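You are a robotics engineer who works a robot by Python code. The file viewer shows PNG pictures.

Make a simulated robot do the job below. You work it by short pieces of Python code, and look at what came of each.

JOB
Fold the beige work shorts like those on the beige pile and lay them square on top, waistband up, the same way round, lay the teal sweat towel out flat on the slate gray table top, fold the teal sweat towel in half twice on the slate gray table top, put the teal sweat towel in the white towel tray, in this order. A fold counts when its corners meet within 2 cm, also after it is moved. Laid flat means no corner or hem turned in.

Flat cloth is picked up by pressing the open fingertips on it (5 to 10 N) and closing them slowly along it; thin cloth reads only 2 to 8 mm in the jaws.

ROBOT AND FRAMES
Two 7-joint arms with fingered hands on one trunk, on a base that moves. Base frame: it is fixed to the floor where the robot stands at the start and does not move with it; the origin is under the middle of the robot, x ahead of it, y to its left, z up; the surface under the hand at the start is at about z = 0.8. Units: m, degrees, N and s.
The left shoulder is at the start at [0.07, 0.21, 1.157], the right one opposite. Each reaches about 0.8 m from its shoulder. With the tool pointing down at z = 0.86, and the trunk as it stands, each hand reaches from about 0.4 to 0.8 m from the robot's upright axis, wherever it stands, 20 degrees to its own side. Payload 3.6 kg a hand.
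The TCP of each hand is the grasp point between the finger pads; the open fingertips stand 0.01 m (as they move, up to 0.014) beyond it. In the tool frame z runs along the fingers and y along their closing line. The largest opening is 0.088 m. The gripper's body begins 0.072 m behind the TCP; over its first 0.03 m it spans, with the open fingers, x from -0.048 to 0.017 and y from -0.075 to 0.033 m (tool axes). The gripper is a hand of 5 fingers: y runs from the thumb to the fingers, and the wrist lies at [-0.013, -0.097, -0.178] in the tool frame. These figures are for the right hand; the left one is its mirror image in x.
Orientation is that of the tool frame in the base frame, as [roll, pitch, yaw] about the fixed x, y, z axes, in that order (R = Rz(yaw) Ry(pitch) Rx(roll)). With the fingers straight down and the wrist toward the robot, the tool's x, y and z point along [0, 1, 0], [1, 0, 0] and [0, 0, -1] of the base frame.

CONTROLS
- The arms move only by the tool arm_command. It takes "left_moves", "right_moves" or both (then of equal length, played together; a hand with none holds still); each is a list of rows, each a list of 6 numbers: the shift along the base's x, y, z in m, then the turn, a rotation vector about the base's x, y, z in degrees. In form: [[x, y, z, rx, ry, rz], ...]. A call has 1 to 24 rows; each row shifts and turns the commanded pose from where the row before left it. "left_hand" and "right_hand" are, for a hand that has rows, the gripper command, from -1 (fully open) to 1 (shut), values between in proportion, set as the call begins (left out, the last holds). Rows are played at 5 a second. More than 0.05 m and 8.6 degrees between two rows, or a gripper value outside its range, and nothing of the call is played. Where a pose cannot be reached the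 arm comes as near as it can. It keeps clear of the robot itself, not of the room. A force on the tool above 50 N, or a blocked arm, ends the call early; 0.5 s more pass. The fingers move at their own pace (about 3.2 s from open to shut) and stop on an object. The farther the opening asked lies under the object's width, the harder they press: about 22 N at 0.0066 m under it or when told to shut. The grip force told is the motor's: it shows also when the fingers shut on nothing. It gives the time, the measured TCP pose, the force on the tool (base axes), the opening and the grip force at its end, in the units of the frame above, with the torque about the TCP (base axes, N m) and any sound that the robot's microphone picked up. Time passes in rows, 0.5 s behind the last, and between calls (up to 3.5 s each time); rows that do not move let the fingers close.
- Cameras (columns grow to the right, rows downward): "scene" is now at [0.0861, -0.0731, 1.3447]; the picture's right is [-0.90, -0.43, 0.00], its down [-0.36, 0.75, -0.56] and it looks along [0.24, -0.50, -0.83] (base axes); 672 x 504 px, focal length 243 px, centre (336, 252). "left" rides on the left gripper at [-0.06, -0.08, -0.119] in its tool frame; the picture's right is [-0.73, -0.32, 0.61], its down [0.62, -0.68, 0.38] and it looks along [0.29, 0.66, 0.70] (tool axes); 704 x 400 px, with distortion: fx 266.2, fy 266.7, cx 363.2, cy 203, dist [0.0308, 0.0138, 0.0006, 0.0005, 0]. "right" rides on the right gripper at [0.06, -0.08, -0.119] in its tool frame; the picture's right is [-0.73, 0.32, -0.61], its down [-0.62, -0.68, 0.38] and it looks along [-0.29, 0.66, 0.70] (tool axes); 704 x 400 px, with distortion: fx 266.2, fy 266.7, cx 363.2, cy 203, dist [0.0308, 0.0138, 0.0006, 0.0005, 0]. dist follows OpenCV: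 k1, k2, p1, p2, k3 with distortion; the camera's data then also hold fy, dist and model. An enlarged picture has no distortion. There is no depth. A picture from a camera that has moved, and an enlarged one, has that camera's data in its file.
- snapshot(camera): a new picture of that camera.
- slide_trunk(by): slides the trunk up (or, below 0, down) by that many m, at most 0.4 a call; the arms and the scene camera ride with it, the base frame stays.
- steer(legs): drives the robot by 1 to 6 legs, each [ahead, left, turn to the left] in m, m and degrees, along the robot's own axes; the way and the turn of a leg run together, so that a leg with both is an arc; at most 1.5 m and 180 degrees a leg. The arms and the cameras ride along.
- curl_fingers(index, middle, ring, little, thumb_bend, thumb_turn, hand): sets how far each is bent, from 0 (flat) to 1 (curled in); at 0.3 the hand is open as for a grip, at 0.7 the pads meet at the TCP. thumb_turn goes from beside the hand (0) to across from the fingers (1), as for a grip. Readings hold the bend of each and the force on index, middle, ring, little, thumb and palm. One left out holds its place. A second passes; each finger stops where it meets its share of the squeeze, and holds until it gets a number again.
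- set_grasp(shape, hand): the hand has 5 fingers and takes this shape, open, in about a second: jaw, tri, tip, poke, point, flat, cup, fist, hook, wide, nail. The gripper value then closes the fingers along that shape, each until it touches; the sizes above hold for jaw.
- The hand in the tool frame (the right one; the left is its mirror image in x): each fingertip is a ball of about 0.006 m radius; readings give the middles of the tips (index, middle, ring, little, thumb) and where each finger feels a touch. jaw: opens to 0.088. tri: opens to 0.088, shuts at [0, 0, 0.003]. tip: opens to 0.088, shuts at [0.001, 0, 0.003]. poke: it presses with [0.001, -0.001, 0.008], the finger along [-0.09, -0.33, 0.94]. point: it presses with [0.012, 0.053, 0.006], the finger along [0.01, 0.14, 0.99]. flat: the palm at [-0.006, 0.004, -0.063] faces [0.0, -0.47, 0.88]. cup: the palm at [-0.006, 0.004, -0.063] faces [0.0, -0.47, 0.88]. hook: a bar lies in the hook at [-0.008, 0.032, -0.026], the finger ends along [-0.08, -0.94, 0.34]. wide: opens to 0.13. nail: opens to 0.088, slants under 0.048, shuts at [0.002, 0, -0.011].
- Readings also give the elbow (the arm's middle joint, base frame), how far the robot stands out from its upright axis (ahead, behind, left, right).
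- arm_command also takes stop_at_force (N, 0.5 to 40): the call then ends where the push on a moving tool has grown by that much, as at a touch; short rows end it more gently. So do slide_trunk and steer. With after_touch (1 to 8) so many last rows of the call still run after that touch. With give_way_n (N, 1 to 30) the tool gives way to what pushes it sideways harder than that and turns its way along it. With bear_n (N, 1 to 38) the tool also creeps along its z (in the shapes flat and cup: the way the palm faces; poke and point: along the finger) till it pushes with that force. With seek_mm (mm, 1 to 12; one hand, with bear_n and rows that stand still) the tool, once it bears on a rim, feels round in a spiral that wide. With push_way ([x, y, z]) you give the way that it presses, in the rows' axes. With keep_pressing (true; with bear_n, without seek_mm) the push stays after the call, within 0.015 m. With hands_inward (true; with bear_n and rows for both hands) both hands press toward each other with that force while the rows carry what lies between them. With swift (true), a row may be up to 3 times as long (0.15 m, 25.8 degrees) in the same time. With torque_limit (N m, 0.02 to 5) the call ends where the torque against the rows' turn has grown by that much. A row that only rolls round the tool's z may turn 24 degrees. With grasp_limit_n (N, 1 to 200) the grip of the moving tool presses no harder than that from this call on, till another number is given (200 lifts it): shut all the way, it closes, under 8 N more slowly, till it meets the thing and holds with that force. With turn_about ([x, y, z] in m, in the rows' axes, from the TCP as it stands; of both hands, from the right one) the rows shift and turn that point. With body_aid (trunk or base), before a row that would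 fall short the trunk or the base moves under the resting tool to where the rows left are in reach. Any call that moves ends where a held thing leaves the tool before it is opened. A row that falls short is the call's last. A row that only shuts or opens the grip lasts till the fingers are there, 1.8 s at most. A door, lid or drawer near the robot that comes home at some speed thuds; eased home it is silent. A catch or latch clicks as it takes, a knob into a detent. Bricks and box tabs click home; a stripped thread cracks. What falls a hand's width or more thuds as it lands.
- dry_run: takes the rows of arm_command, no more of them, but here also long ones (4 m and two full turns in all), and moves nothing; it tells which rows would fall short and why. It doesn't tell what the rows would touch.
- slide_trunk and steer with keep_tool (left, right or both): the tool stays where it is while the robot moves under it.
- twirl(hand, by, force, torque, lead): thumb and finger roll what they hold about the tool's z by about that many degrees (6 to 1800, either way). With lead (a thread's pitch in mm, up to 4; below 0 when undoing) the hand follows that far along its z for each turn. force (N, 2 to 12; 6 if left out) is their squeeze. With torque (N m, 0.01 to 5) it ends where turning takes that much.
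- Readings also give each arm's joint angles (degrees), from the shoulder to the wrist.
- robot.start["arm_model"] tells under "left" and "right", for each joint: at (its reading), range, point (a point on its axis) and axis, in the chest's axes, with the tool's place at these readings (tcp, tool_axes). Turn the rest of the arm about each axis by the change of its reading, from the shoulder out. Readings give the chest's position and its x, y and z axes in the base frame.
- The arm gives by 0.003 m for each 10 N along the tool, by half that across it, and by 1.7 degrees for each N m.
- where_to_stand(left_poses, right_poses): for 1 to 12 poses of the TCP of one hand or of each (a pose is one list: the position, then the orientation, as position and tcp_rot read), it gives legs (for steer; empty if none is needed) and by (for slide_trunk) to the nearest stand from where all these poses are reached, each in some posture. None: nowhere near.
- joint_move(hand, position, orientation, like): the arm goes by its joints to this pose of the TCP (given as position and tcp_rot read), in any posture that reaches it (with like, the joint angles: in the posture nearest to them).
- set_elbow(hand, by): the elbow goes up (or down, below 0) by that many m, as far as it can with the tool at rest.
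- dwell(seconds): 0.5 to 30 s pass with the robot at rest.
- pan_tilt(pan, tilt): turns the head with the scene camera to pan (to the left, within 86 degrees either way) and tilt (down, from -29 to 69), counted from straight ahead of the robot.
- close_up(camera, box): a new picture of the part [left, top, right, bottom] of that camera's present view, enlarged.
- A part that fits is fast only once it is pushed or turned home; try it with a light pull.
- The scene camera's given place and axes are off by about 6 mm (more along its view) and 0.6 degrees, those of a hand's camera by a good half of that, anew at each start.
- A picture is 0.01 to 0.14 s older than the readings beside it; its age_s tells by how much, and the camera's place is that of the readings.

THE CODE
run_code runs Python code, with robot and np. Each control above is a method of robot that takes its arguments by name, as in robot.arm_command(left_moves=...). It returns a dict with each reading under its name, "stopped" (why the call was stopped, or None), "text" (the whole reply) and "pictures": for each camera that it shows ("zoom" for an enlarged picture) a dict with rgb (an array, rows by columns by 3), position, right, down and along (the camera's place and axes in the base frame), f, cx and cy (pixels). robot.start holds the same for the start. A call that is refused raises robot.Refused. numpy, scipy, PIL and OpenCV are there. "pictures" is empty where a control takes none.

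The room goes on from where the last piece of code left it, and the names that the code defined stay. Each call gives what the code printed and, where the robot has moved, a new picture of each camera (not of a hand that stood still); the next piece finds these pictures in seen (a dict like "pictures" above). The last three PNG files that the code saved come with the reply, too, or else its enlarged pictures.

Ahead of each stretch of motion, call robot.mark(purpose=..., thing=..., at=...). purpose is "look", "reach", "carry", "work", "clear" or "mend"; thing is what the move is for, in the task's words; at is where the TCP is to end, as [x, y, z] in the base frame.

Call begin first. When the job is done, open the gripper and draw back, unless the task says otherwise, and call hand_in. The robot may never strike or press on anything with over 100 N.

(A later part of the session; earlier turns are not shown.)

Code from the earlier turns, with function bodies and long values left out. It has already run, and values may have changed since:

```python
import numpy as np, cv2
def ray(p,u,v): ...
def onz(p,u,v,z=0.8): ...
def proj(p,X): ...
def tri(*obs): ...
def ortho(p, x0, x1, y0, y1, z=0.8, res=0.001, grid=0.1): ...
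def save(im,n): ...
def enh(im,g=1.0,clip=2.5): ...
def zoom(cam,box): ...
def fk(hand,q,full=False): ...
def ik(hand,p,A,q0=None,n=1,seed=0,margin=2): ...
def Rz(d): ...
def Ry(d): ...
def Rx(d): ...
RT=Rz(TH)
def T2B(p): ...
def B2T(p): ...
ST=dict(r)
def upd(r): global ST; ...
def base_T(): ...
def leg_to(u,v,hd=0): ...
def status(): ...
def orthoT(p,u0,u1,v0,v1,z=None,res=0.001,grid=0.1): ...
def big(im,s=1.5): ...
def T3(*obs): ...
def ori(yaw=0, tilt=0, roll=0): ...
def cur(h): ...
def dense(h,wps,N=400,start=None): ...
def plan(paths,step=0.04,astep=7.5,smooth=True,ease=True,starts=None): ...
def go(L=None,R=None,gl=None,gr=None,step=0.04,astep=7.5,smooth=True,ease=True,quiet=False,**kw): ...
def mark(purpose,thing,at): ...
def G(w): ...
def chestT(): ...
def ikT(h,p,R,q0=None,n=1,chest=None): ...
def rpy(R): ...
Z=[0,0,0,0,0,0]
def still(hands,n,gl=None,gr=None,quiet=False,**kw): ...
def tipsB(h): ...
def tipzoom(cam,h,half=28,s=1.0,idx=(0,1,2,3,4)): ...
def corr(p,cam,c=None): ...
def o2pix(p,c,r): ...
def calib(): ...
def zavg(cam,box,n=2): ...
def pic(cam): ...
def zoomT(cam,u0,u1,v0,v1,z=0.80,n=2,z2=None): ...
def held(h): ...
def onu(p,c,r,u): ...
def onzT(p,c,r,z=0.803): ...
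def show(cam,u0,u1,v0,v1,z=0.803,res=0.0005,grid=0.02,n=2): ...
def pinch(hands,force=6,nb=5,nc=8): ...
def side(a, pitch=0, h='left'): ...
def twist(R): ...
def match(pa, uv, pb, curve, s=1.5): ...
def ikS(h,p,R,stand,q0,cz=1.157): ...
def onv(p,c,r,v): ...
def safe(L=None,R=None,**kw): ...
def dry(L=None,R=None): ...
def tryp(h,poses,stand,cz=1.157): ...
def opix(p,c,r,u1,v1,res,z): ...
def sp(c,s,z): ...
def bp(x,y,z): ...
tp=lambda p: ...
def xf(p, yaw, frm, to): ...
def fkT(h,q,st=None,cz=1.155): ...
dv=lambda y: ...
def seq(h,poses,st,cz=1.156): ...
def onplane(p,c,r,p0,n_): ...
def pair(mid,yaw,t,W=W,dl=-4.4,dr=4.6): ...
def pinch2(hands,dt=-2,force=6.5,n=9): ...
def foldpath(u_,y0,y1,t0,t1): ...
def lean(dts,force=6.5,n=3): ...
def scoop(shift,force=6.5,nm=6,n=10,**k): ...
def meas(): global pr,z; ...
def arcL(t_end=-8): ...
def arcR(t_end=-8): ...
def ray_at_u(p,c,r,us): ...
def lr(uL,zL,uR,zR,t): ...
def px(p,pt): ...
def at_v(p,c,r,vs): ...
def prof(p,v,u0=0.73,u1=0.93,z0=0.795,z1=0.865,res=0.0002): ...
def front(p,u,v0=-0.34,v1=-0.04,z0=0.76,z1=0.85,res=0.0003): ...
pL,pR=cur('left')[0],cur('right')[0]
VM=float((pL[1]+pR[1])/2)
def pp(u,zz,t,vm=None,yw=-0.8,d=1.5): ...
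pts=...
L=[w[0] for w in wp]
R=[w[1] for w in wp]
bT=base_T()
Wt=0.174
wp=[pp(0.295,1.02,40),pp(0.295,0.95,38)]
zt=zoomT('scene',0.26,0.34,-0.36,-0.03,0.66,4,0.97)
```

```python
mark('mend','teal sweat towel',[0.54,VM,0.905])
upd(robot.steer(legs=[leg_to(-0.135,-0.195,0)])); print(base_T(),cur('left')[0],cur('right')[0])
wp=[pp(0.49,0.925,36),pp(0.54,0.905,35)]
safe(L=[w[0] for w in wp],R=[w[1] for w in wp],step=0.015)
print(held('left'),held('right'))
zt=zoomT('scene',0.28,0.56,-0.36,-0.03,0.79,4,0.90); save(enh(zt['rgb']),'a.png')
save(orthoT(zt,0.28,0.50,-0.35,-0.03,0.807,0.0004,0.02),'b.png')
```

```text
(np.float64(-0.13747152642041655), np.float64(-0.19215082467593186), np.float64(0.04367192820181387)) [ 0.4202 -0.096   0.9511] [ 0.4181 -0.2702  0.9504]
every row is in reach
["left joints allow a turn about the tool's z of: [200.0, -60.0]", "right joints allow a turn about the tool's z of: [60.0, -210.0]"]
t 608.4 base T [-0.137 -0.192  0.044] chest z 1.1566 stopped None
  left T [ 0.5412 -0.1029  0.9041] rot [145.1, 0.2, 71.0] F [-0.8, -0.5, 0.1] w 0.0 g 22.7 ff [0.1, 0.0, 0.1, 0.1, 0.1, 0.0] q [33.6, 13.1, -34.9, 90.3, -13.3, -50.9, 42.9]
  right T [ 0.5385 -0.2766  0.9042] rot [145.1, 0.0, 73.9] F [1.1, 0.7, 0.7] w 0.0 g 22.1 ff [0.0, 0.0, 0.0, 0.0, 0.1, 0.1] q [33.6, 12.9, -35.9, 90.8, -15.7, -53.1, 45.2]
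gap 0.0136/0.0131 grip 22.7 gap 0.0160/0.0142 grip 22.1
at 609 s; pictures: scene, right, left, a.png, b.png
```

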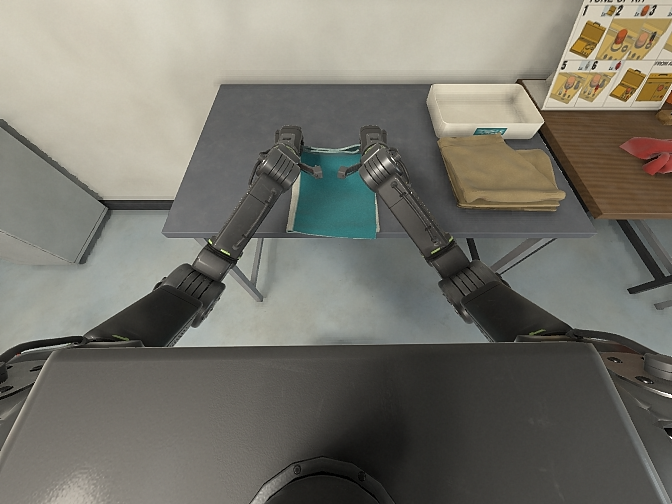

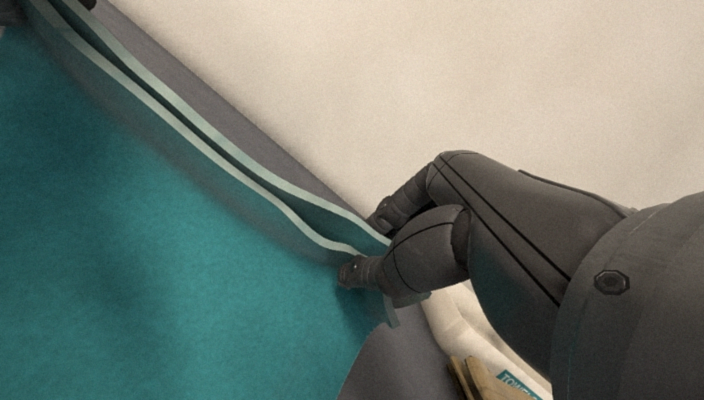

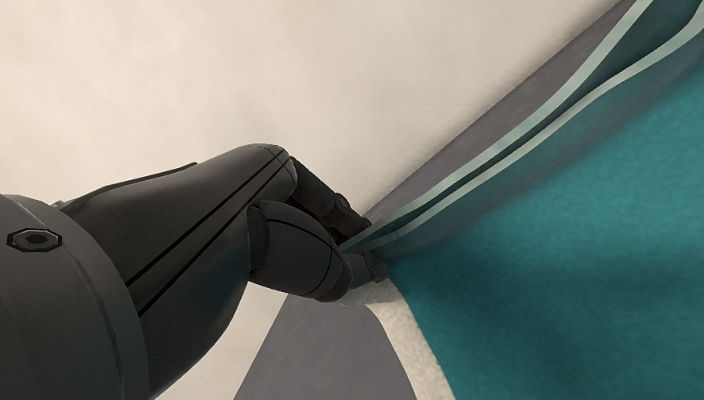

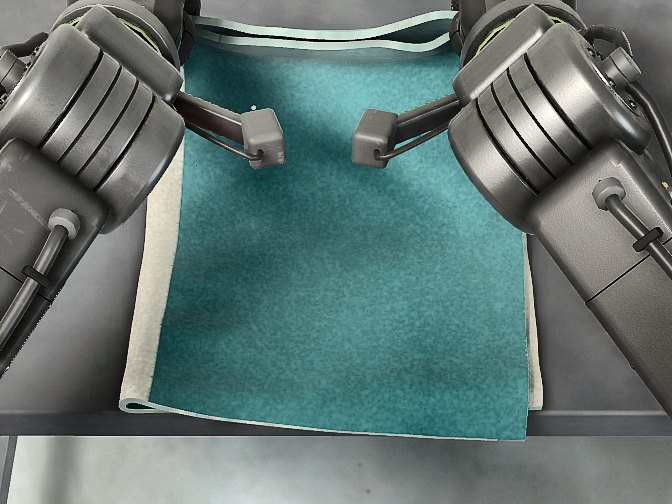

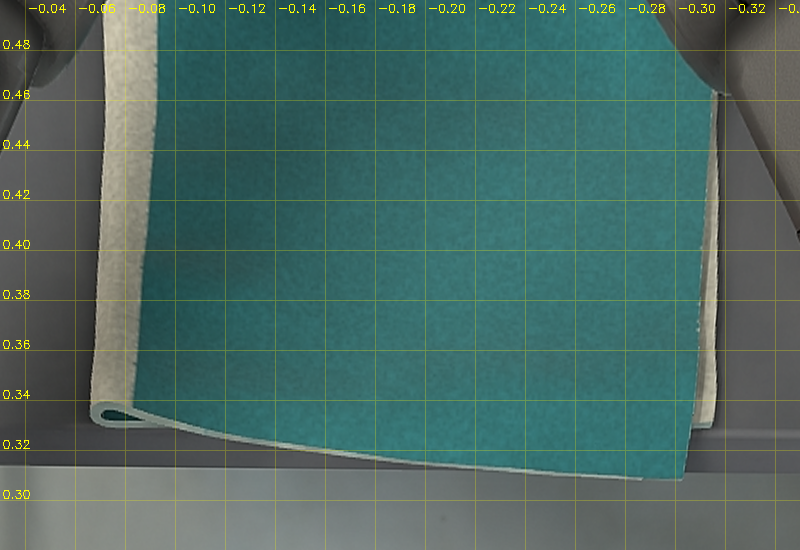

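```python
for h in ('left','right'): print(h,ST[h+'_bend'],np.round(ST[h+'_fingertips'],4).tolist(),ST[h+'_finger forces'])
zr=zavg('right',[290,190,450,340],8); save((np.clip(zr['rgb']/130.0,0,1)**0.8*255).astype(np.uint8),'a.png')
```

```text
left [0.66, 0.68, 0.72, 0.72, 0.7, 1.0] [[-0.0067, 0.0058, 0.0038], [0.0076, 0.0053, 0.0047], [0.0229, -0.001, 0.0009], [0.0363, 0.0009, -0.0097], [-0.0005, -0.0078, 0.0034]] [0.1, 0.0, 0.1, 0.1, 0.1, 0.0]
right [0.69, 0.7, 0.72, 0.72, 0.7, 1.0] [[0.0045, 0.0038, 0.0043], [-0.0072, 0.002, 0.0051], [-0.0229, -0.0011, -0.0002], [-0.0358, 0.0006, -0.0103], [-0.0005, -0.0122, 0.0045]] [0.0, 0.0, 0.0, 0.0, 0.1, 0.1]
at 609 s; pictures: a.png
```

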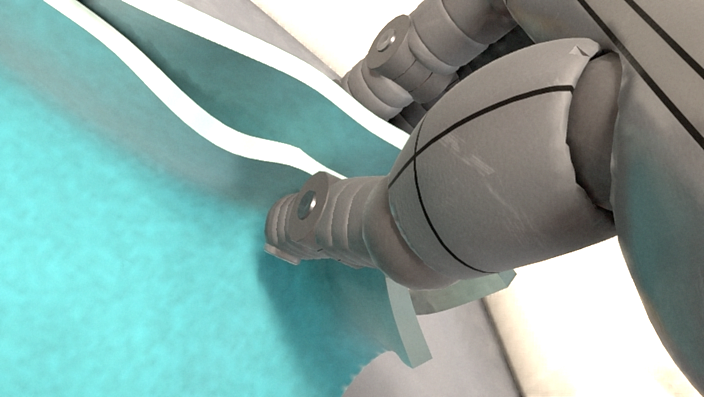

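```python
mark('mend','teal sweat towel',[0.598,VM,0.84])
wp=[pp(0.575,0.868,28),pp(0.598,0.84,20)]
safe(L=[w[0] for w in wp],R=[w[1] for w in wp],step=0.014)
print(held('left'),held('right'))
def nearedge(n='b.png'):
    global zt
    zt=zoomT('scene',0.28,0.46,-0.36,-0.03,0.79,5,0.81)
    save(orthoT(zt,0.29,0.44,-0.35,-0.03,0.805,0.0004,0.01),n)
nearedge()
```

```text
every row is in reach
["left joints allow a turn about the tool's z of: [60.0, -50.0]", "right joints allow a turn about the tool's z of: [50.0, -60.0]"]
t 610.8 base T [-0.137 -0.192  0.044] chest z 1.1566 stopped None
  left T [ 0.5991 -0.1034  0.8404] rot [159.7, -0.3, 71.0] F [-0.7, -0.5, 0.4] w 0.0 g 21.9 ff [0.0, 0.0, 0.0, 0.0, 0.1, 0.0] q [47.3, 5.8, -36.3, 58.7, 0.2, -45.9, 35.0]
  right T [ 0.5975 -0.2772  0.8403] rot [159.9, -0.1, 73.9] F [0.7, 0.7, 0.2] w 0.0 g 22.0 ff [0.0, 0.0, 0.0, 0.0, 0.0, 0.1] q [47.0, 5.7, -36.3, 59.4, -1.6, -47.3, 37.5]
gap 0.0136/0.0131 grip 21.9 gap 0.0160/0.0137 grip 22.0
at 611 s; pictures: scene, right, left, b.png
```

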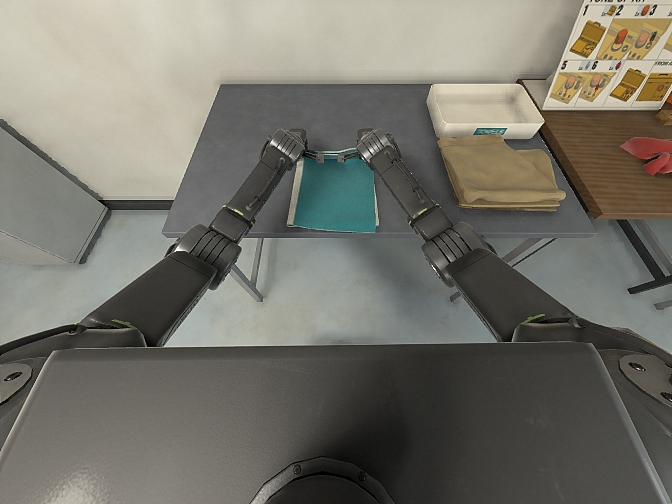

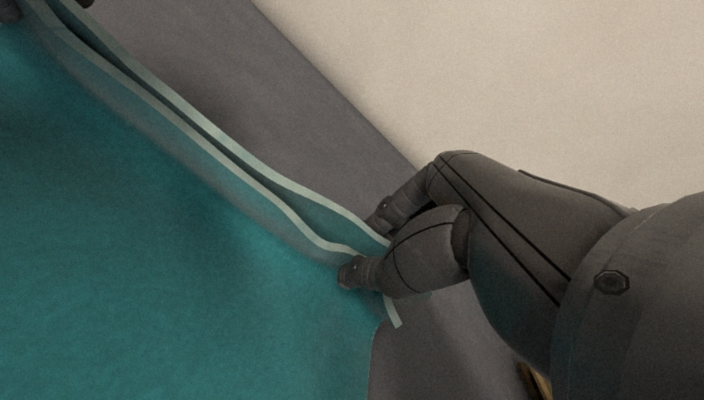

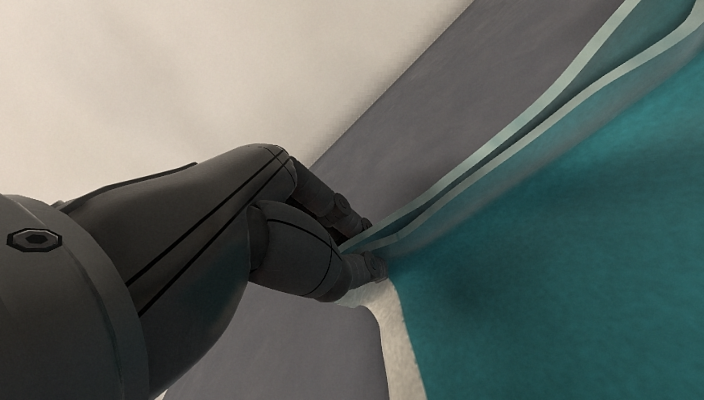

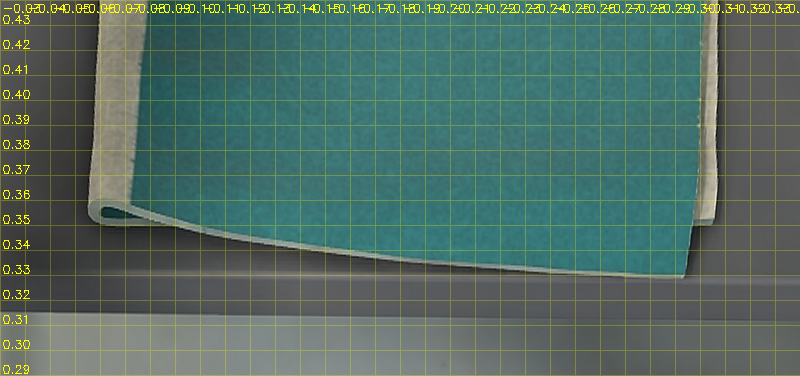

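```python
mark('mend','teal sweat towel',list(cur('right')[0]))
r=upd(robot.curl_fingers(index=0.62,middle=0.62,ring=0.62,thumb_bend=0.82,hand='right'))
print(ST['right_bend'],np.round(ST['right_fingertips'],4).tolist(),ST['right_grasp_force'])
nearedge()
zr=zavg('right',[290,190,450,340],8); save((np.clip(zr['rgb']/130.0,0,1)**0.8*255).astype(np.uint8),'a.png')
```

```text
[0.55, 0.59, 0.62, 0.72, 0.76, 1.0] [[0.0053, 0.0226, 0.0049], [-0.0106, 0.0188, 0.0047], [-0.023, 0.0157, -0.0014], [-0.0358, 0.0006, -0.0103], [0.0029, 0.0069, -0.0041]] 0.1
at 612 s; pictures: scene, b.png, a.png
```

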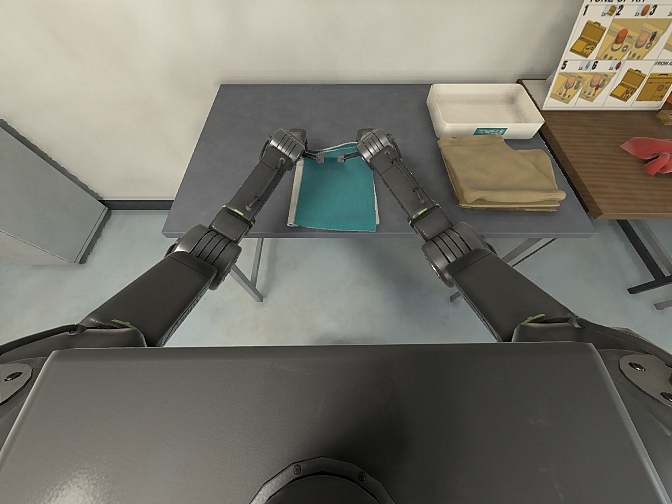

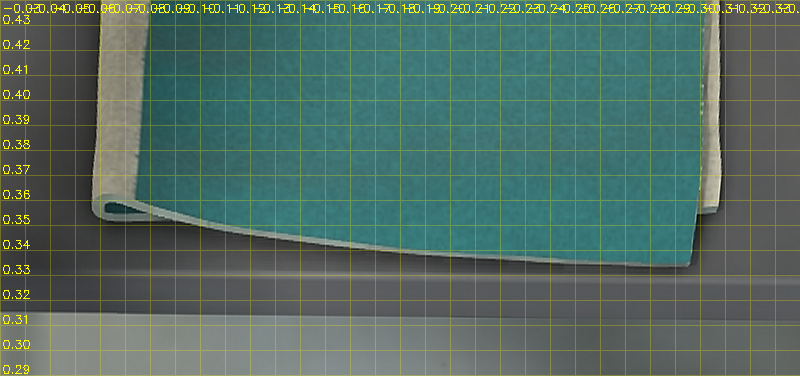

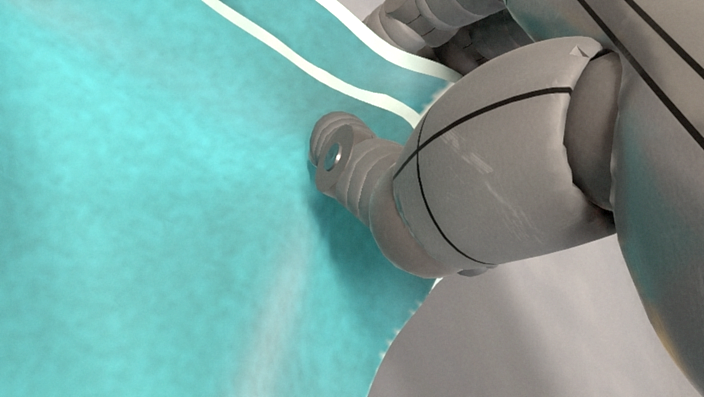

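```python
pr=pic('right'); pl=pic('left'); save(enh(pr['rgb']),'a.png'); save(enh(pl['rgb']),'b.png')
zs=zavg('scene',[285,125,395,207],6); save(enh(zs['rgb']),'c.png'); print(np.round(tipsB('right')@RT,4))
```

```text
[[ 0.6203 -0.2716  0.8435]
 [ 0.6169 -0.2875  0.8423]
 [ 0.612  -0.3     0.847 ]
 [ 0.5949 -0.313   0.8501]
 [ 0.6025 -0.2742  0.8465]]
at 612 s; pictures: a.png, b.png, c.png
```

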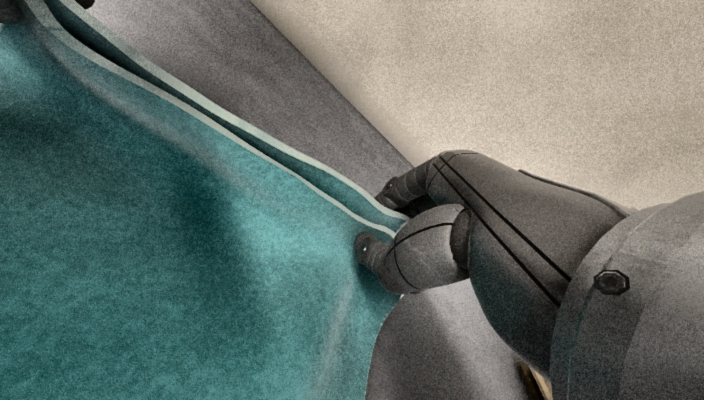

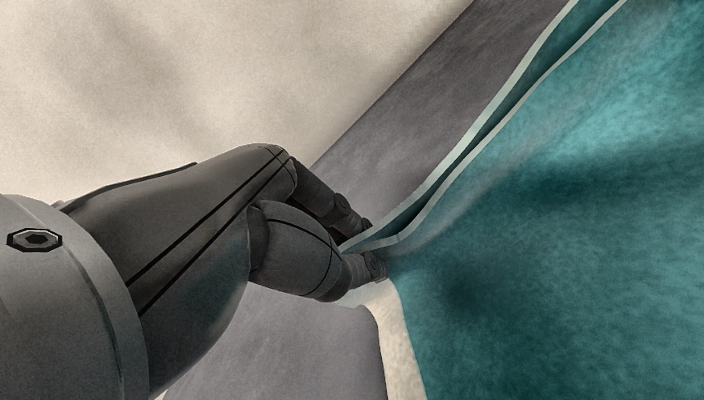

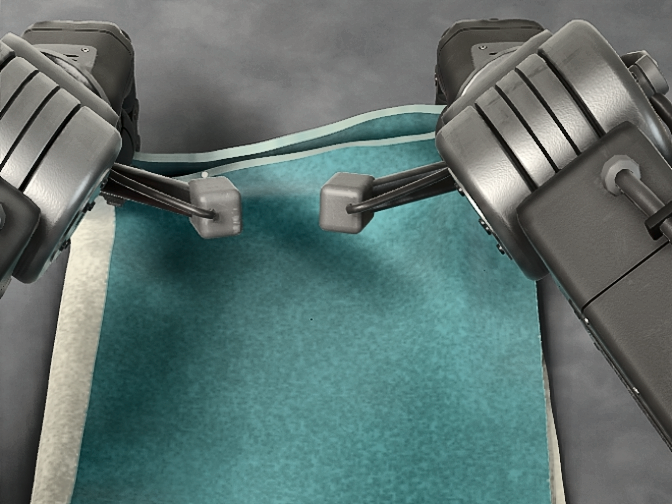

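```python
mark('mend','teal sweat towel',list(cur('right')[0]))
still('r',4,gr=1)
print(held('right'),ST['right_bend'])
zr=zavg('right',[290,190,450,340],8); save((np.clip(zr['rgb']/130.0,0,1)**0.8*255).astype(np.uint8),'a.png')
```

```text
["right joints allow a turn about the tool's z of: [50.0, -60.0]"]
t 613.6 base T [-0.137 -0.192  0.044] chest z 1.1566 stopped None
  left T [ 0.599  -0.1034  0.8403] rot [159.7, -0.3, 71.0] F [-0.6, -0.2, 0.4] w 0.0 g 22.0 ff [0.1, 0.0, 0.0, 0.0, 0.1, 0.0] q [47.3, 5.8, -36.3, 58.7, 0.1, -45.9, 35.1]
  right T [ 0.5976 -0.2771  0.8403] rot [159.9, -0.1, 73.9] F [1.0, 0.7, 0.4] w 0.0044 g 22.5 ff [0.0, 0.1, 0.1, 0.1, 0.0, 0.0] q [47.0, 5.7, -36.3, 59.4, -1.5, -47.4, 37.5]
gap 0.0164/0.0089 grip 22.5 [0.68, 0.7, 0.71, 0.71, 0.69, 1.0]
at 614 s; pictures: scene, a.png
```

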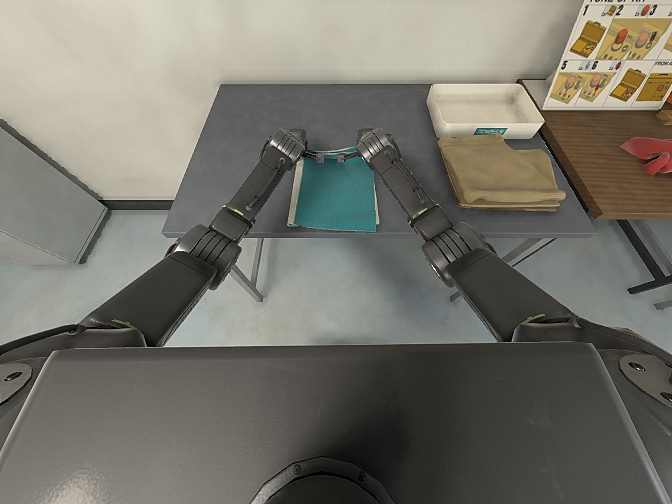

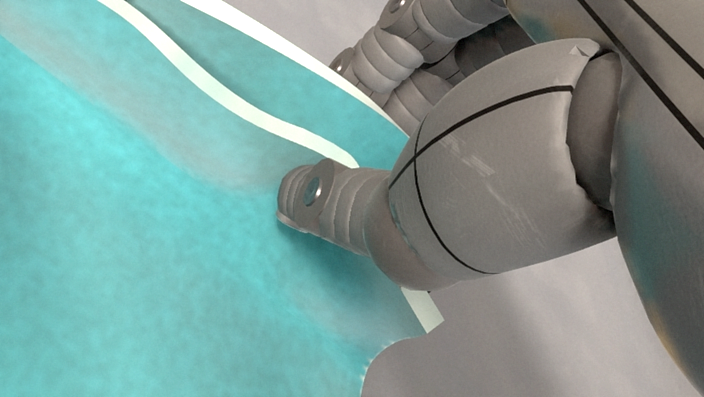

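```python
mark('mend','teal sweat towel',[0.675,VM,1.10])
wp=[pp(0.605,0.93,28),pp(0.607,1.03,36),pp(0.607,1.10,40)]
safe(L=[w[0] for w in wp],R=[w[1] for w in wp],step=0.03,quiet=True)
upd(robot.steer(legs=[leg_to(-0.07,-0.192,0)])); status()
print(held('left'),held('right'))
bT=base_T()
pts=[(0.655,1.08,40),(0.59,1.05,40),(0.49,0.95,42),(0.41,0.865,50),(0.372,0.824,55)]
wp=[pp(*q) for q in pts]; L=[w[0] for w in wp]; R=[w[1] for w in wp]
print(seq('left',L,bT)); print(dry(L,R)['text'][:300])
zt=zoomT('scene',0.62,0.72,-0.36,-0.03,0.80,4,1.0); save(enh(zt['rgb']),'a.png')
```

```text
every row is in reach
["left joints allow a turn about the tool's z of: [100.0, -60.0]", "right joints allow a turn about the tool's z of: [60.0, -110.0]"]
t 619.0 base T [-0.067 -0.195 -0.156] chest z 1.1571 stopped None
  left T [ 0.6745 -0.1042  1.1001] rot [140.2, -0.1, 70.7] F [-1.0, -1.1, 0.3] w 0.0 g 22.2 ff [0.1, 0.2, 0.1, 0.0, 0.1, 0.0] q [60.7, 11.8, -36.2, 81.2, 1.8, -59.7, 36.2]
  right T [ 0.672  -0.2784  1.1006] rot [139.9, 0.1, 73.9] F [2.2, 1.0, 0.8] w 0.003 g 22.4 ff [0.0, 0.1, 0.1, 0.0, 0.0, 0.0] q [61.4, 12.6, -38.5, 82.0, 0.2, -61.4, 39.9]
gap 0.0136/0.0131 grip 22.2 gap 0.0163/0.0112 grip 22.4
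0.0/14/85/-60 0.0/18/103/-67 0.0/30/121/-67 0.0/36/121/-64 0.0/37/115/-66
every row is in reach
every row is in reach
left fingertips at the last pose, as now bent (base frame): [[0.332, -0.214, 0.826], [0.338, -0.201, 0.826], [0.336, -0.185, 0.822], [0.333, -0.17, 0.83], [0.326, -0.207, 0.815]]
right fingertips at the last pose, as now bent (base frame): [[0.284, -0.369, 0.831], [0.281, -0.38
at 622 s; pictures: scene, right, left, a.png
```

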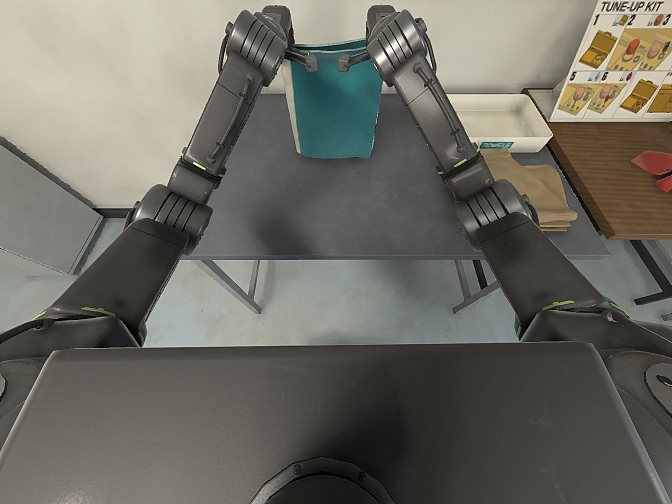

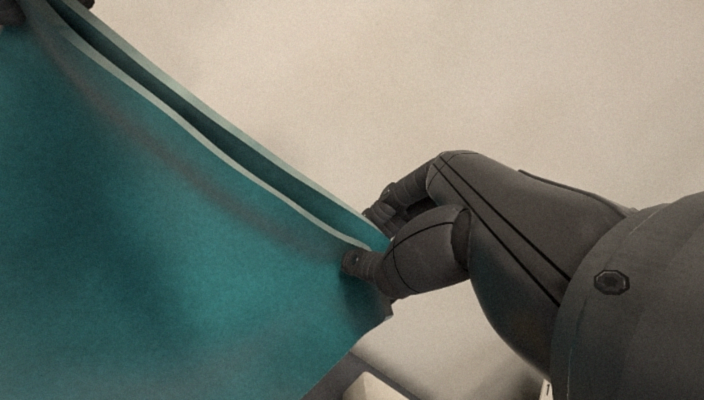

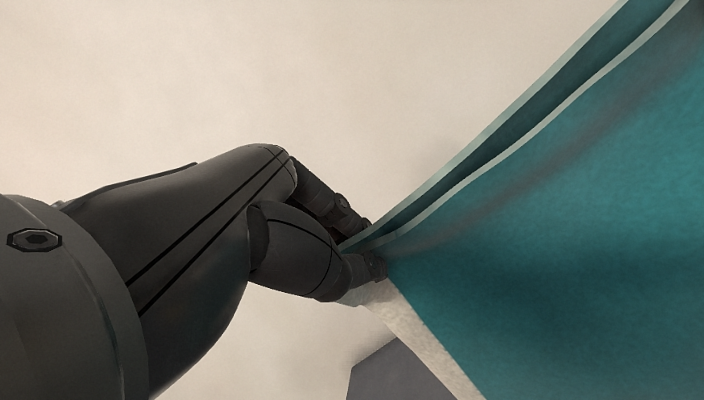

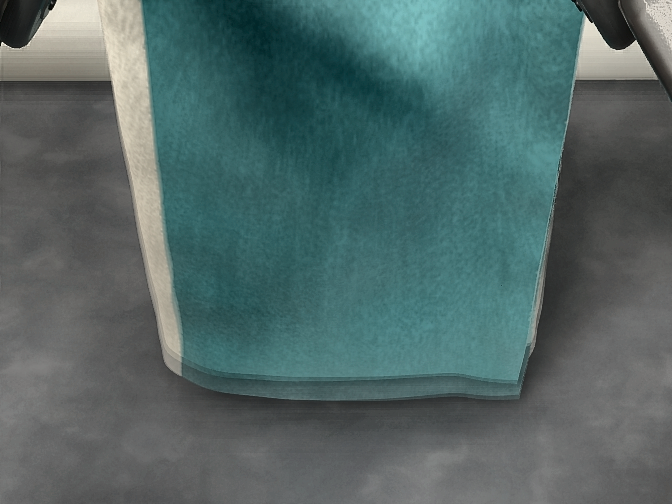

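```python
mark('mend','teal sweat towel',[0.575,VM,1.04])
wp=[pp(0.66,1.085,40),pp(0.575,1.04,40)]
safe(L=[w[0] for w in wp],R=[w[1] for w in wp],step=0.014)
zt=zoomT('scene',0.56,0.70,-0.36,-0.03,0.80,3,0.93); save(enh(zt['rgb']),'a.png')
```

```text
every row is in reach
["left joints allow a turn about the tool's z of: [230.0, -40.0]", "right joints allow a turn about the tool's z of: [40.0, -230.0]"]
t 626.0 base T [-0.067 -0.195 -0.156] chest z 1.1567 stopped None
  left T [ 0.5768 -0.1031  1.0399] rot [140.2, -0.2, 70.7] F [-0.4, -0.6, 0.3] w 0.0 g 21.7 ff [0.1, 0.0, 0.0, 0.1, 0.0, 0.0] q [42.8, 18.2, -36.5, 108.0, -5.7, -69.0, 40.8]
  right T [ 0.5741 -0.2769  1.0397] rot [139.9, 0.1, 73.9] F [1.6, 0.8, 0.8] w 0.003 g 21.5 ff [0.0, 0.0, 0.0, 0.1, 0.0, 0.0] q [44.6, 19.6, -40.1, 108.4, -7.5, -71.3, 45.5]
at 626 s; pictures: scene, right, left, a.png
```

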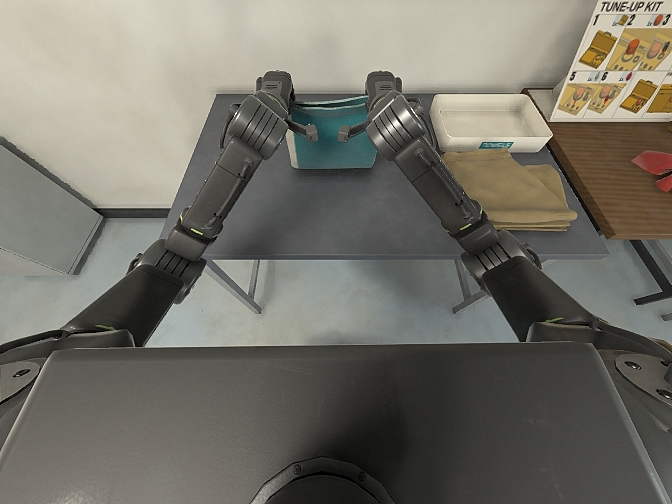

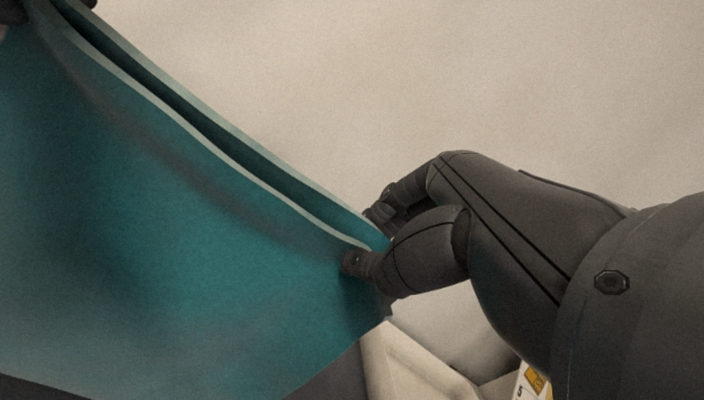

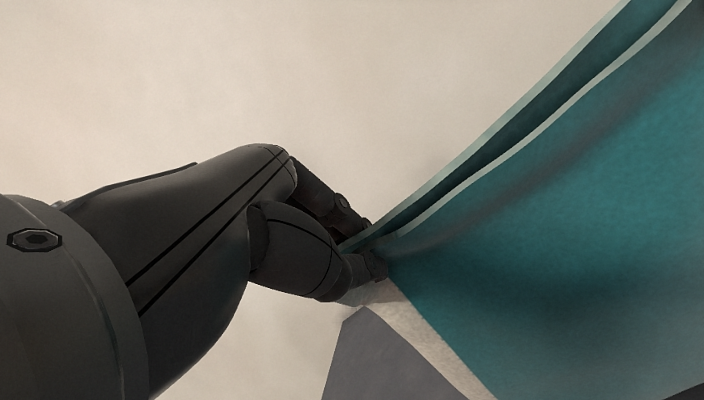

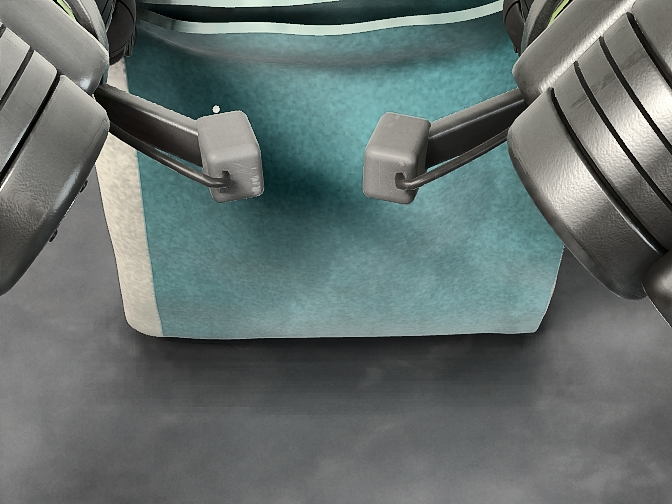

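```python
mark('mend','teal sweat towel',[0.374,VM,0.826])
wp=[pp(0.485,0.95,42),pp(0.41,0.865,50),pp(0.374,0.826,55)]
safe(L=[w[0] for w in wp],R=[w[1] for w in wp],step=0.02)
print(held('left'),held('right'))
zt=zoomT('scene',0.32,0.70,-0.36,-0.03,0.80,5,0.82); save(orthoT(zt,0.32,0.70,-0.35,-0.03,0.807,0.0005,0.02),'a.png')
```

```text
every row is in reach
["left joints allow a turn about the tool's z of: [240.0, -80.0]", "right joints allow a turn about the tool's z of: [80.0, -250.0]"]
t 630.9 base T [-0.067 -0.195 -0.156] chest z 1.1567 stopped None
  left T [ 0.376  -0.1028  0.8262] rot [124.9, 0.2, 71.1] F [-1.6, -1.0, 0.8] w 0.0 g 21.6 ff [0.0, 0.0, 0.0, 0.1, 0.0, 0.0] q [-6.9, 27.5, -46.9, 115.8, -79.4, -49.4, 91.4]
  right T [ 0.3725 -0.2765  0.8261] rot [125.4, -0.3, 74.2] F [2.2, 0.6, 1.6] w 0.0026 g 22.4 ff [0.0, 0.1, 0.0, 0.0, 0.0, 0.0] q [-2.0, 30.3, -53.9, 116.1, -76.5, -57.1, 91.6]
gap 0.0136/0.0131 grip 21.6 gap 0.0160/0.0118 grip 22.4
at 631 s; pictures: scene, right, left, a.png
```

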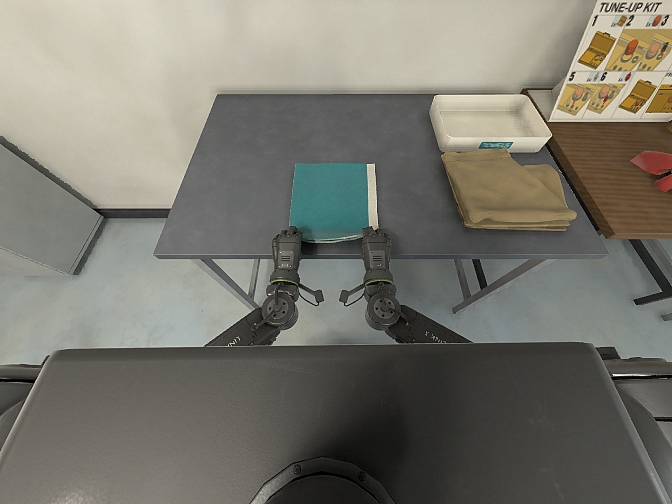

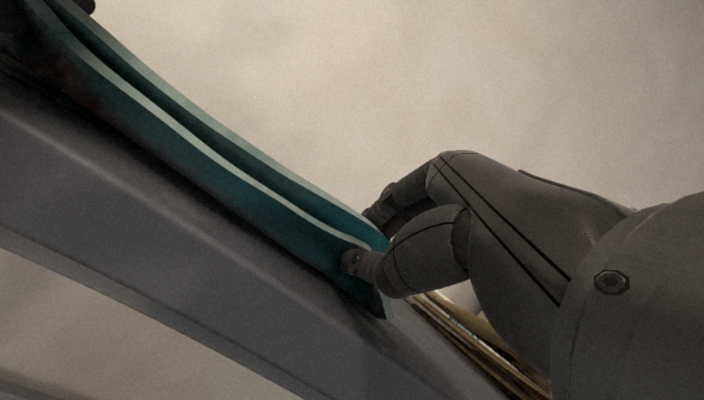

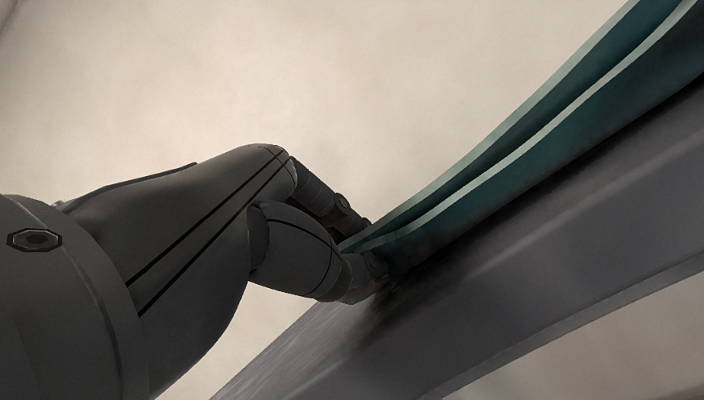

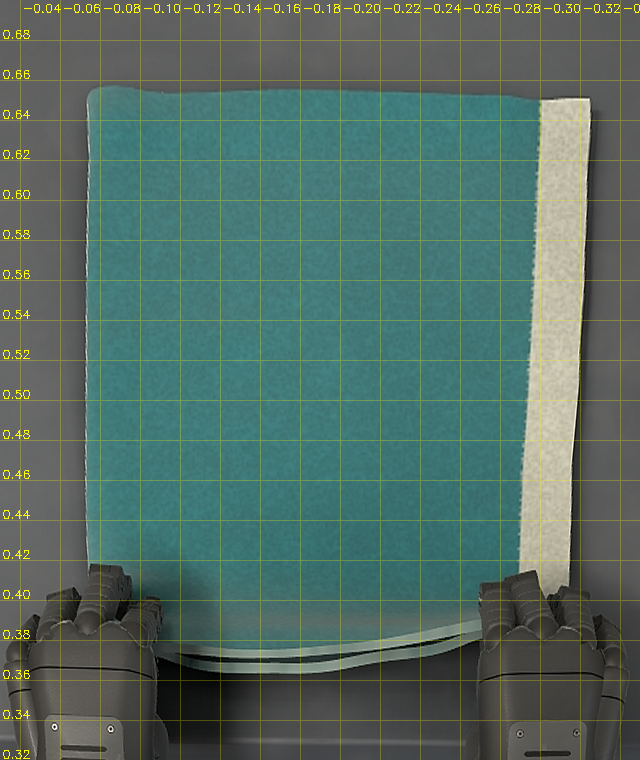

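```python
mark('clear','teal sweat towel',[0.325,VM,0.828])
d=list(T2B(np.array([-0.048,0,0.002]))/6)+[0,0,0]
r=upd(robot.arm_command(left_moves=[Z]*3+[d]*6,right_moves=[Z]*3+[d]*6,left_hand=G(0.02),right_hand=G(0.02)))
status()
zt=zoomT('scene',0.32,0.70,-0.36,-0.03,0.80,5,0.82); save(orthoT(zt,0.32,0.70,-0.35,-0.03,0.807,0.0005,0.02),'a.png')
```

```text
t 634.2 base T [-0.067 -0.195 -0.156] chest z 1.1567 stopped None
  left T [ 0.3273 -0.1029  0.8277] rot [124.8, 0.2, 71.1] F [-1.3, -0.9, 0.4] w 0.0189 g 0.1 ff [0.1, 0.0, 0.0, 0.0, 0.1, 0.0] q [-13.8, 29.8, -49.0, 120.8, -85.5, -52.6, 93.0]
  right T [ 0.3242 -0.2771  0.8284] rot [125.4, -0.3, 74.2] F [2.1, 0.9, 1.4] w 0.0218 g 0.1 ff [0.1, 0.0, 0.0, 0.0, 0.1, 0.0] q [-8.5, 32.5, -56.0, 121.2, -82.4, -60.4, 92.3]
at 634 s; pictures: scene, right, left, a.png
```

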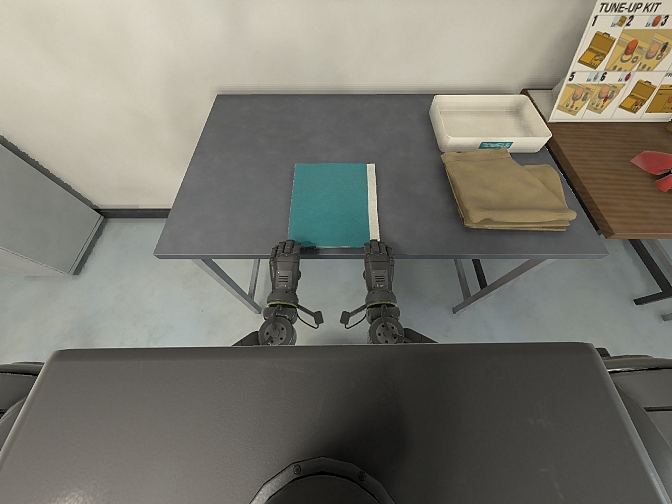

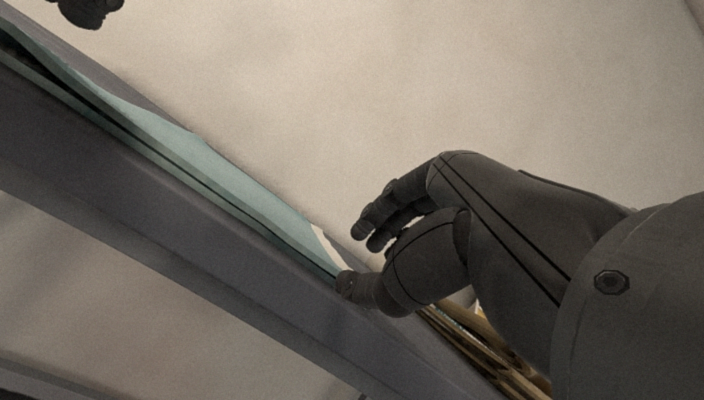

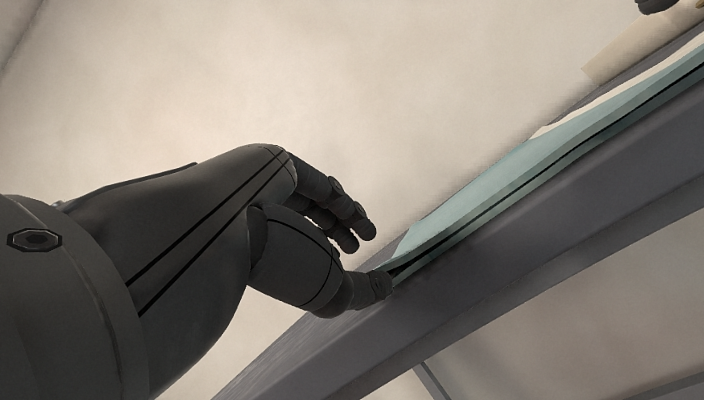

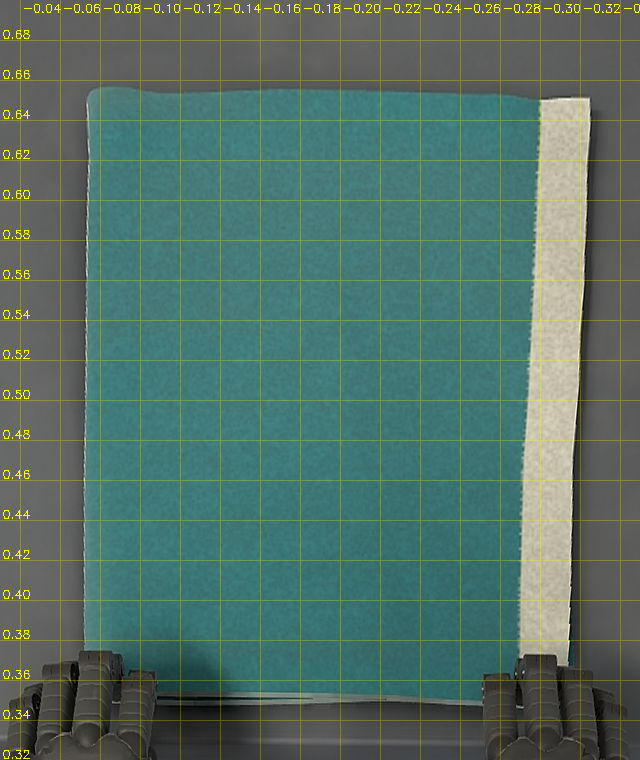

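```python
mark('reach','teal sweat towel',[0.40,-0.20,0.93])
L=[([0.335,-0.103,0.88],ori(-2,50)),([0.395,-0.105,0.93],ori(-3,42))]
R=[([0.332,-0.285,0.88],ori(1,50)),([0.395,-0.30,0.93],ori(3,42))]
safe(L=L,R=R,gl=G(0.05),gr=G(0.05),step=0.03)
pr=pic('right'); c=px(pr,[0.352,-0.306,0.805]); print(c)
zs=zoomT('scene',0.33,0.40,-0.34,-0.27,0.80,6,0.82); save(enh(zs['rgb']),'a.png')
```

```text
every row is in reach
["left joints allow a turn about the tool's z of: [290.0, -50.0]", "right joints allow a turn about the tool's z of: [50.0, -280.0]"]
t 636.0 base T [-0.067 -0.195 -0.156] chest z 1.1573 stopped None
  left T [ 0.3948 -0.1052  0.9309] rot [138.1, 0.2, 70.1] F [-1.1, -0.7, 0.3] w 0.0503 g 0.1 ff [0.1, 0.1, 0.0, 0.1, 0.0, 0.0] q [4.8, 25.2, -41.6, 136.6, -34.2, -66.1, 49.6]
  right T [ 0.3957 -0.3001  0.9297] rot [137.7, 0.3, 76.3] F [1.4, 0.9, 0.8] w 0.0488 g 0.0 ff [0.1, 0.1, 0.0, 0.1, 0.0, 0.0] q [8.1, 34.5, -44.1, 137.9, -32.5, -67.3, 57.5]
(np.float64(201.8092204603465), np.float64(494.59860991515126))
at 636 s; pictures: scene, right, left, a.png
```

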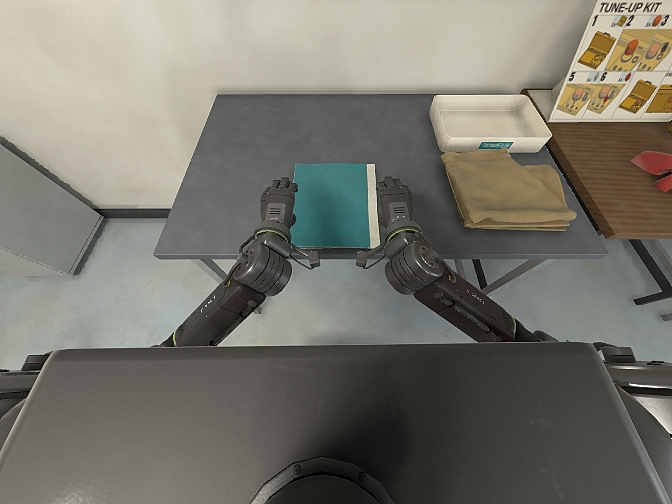

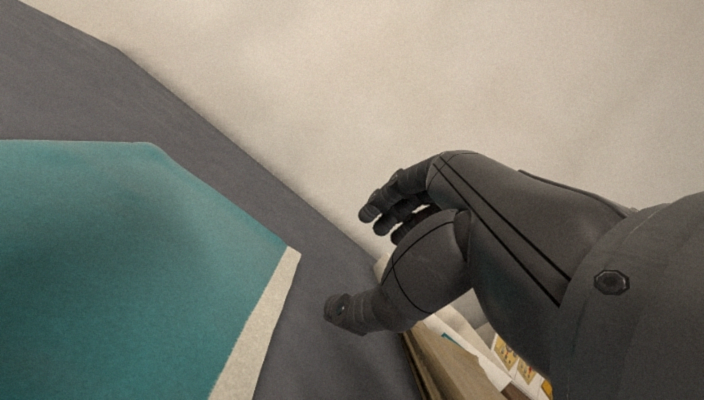

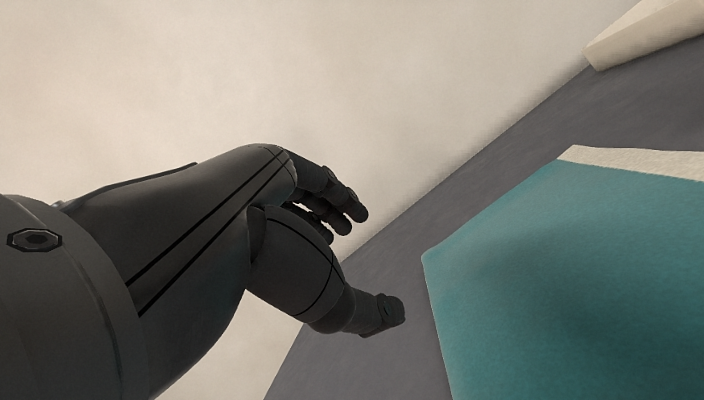

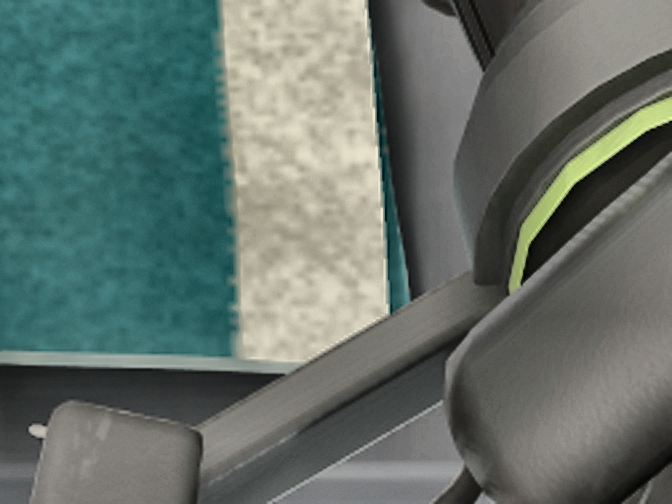

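```python
Wt=0.172; VM=-0.19
bT=base_T()
pts=[(0.52,0.92,22),(0.62,0.87,3),(0.639,0.835,-6),(0.639,0.812,-6),(0.623,0.812,-6),(0.61,0.86,0),(0.57,0.905,12),(0.50,0.925,25),(0.43,0.895,38),(0.385,0.835,48)]
wp=[pp(*q,d=3) for q in pts]; L=[w[0] for w in wp]; R=[w[1] for w in wp]
print(seq('left',L,bT)); print(seq('right',R,bT)); print(dry(L[:5],R[:5])['text'][:400])
```

```text
0.0/15/109/-74 0.0/4/64/-70 0.0/-2/35/-63 0.0/-3/29/-58 0.0/0/42/-64 0.0/2/64/-73 0.0/6/90/-76 0.0/11/115/-74 0.0/23/126/-60 0.0/29/120/-50
0.0/18/109/-76 0.0/6/64/-70 0.0/-2/35/-63 0.0/-3/29/-58 0.0/0/42/-64 0.0/3/64/-72 0.0/9/90/-77 0.0/14/114/-76 0.0/27/126/-67 0.0/33/120/-61
every row is in reach
every row is in reach
left fingertips at the last pose, as now bent (base frame): [[0.595, -0.295, 0.804], [0.6, -0.282, 0.805], [0.605, -0.269, 0.808], [0.612, -0.258, 0.818], [0.538, -0.268, 0.811]]
right fingertips at the last pose, as now bent (base frame): [[0.547, -0.446, 0.806], [0.543, -0.459, 0.806], [0.54, -0.473, 0.809], [0.54, -0.485, 0.82], [0.485, -0.435, 0.813]]
at 636 s; pictures: scene
```

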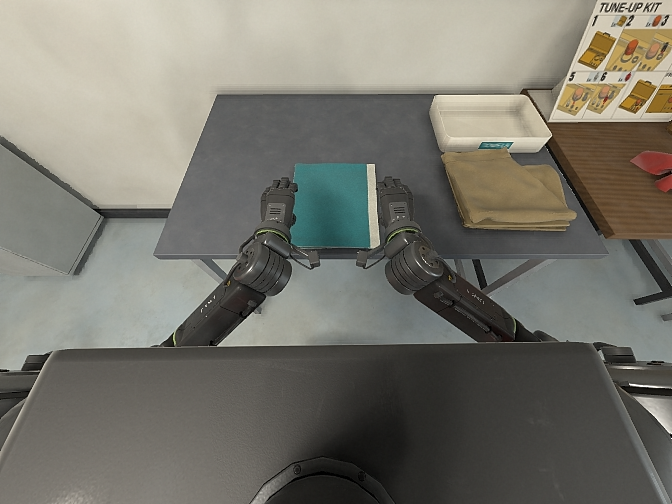

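```python
mark('reach','teal sweat towel',[0.637,VM,0.842])
wp=[pp(0.52,0.92,22,d=3),pp(0.615,0.875,4,d=3),pp(0.637,0.842,-5,d=3)]
safe(L=[w[0] for w in wp],R=[w[1] for w in wp],gl=G(0.042),gr=G(0.042),step=0.03)
pl=pic('left'); pr=pic('right')
save(np.vstack([enh(orthoT(pl,0.60,0.70,-0.34,-0.04,0.807,0.0003,0.01)),enh(orthoT(pr,0.60,0.70,-0.34,-0.04,0.807,0.0003,0.01))]),'a.png')
zt=zoomT('scene',0.32,0.46,-0.36,-0.03,0.80,6,0.82); save(orthoT(zt,0.32,0.44,-0.34,-0.04,0.806,0.0003,0.01),'b.png')
print(np.round(tipsB('left')@RT,4)); print(np.round(tipsB('right')@RT,4))
```

```text
every row is in reach
["left joints allow a turn about the tool's z of: [30.0, -30.0]", "right joints allow a turn about the tool's z of: [30.0, -40.0]"]
t 639.4 base T [-0.067 -0.195 -0.156] chest z 1.1572 stopped None
  left T [ 0.6384 -0.1044  0.8411] rot [-175.2, -0.5, 69.6] F [-0.1, 0.3, 0.5] w 0.0422 g 0.0 ff [0.0, 0.0, 0.1, 0.0, 0.0, 0.0] q [61.5, 4.3, -44.6, 44.2, 26.8, -64.7, 24.4]
  right T [ 0.6358 -0.2753  0.8418] rot [-175.1, -0.1, 75.6] F [0.4, 0.8, 0.1] w 0.0407 g 0.1 ff [0.0, 0.0, 0.0, 0.0, 0.0, 0.1] q [61.3, 5.0, -45.9, 45.8, 27.2, -65.5, 27.2]
[[ 0.665  -0.111   0.8366]
 [ 0.665  -0.0974  0.836 ]
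 [ 0.6666 -0.0838  0.8389]
 [ 0.6702 -0.0704  0.8488]
 [ 0.6105 -0.1024  0.8416]]
[[ 0.6617 -0.2695  0.8365]
 [ 0.6625 -0.2835  0.8367]
 [ 0.6644 -0.297   0.8389]
 [ 0.6668 -0.3095  0.8504]
 [ 0.6083 -0.2761  0.8409]]
at 639 s; pictures: scene, right, left, a.png, b.png
```

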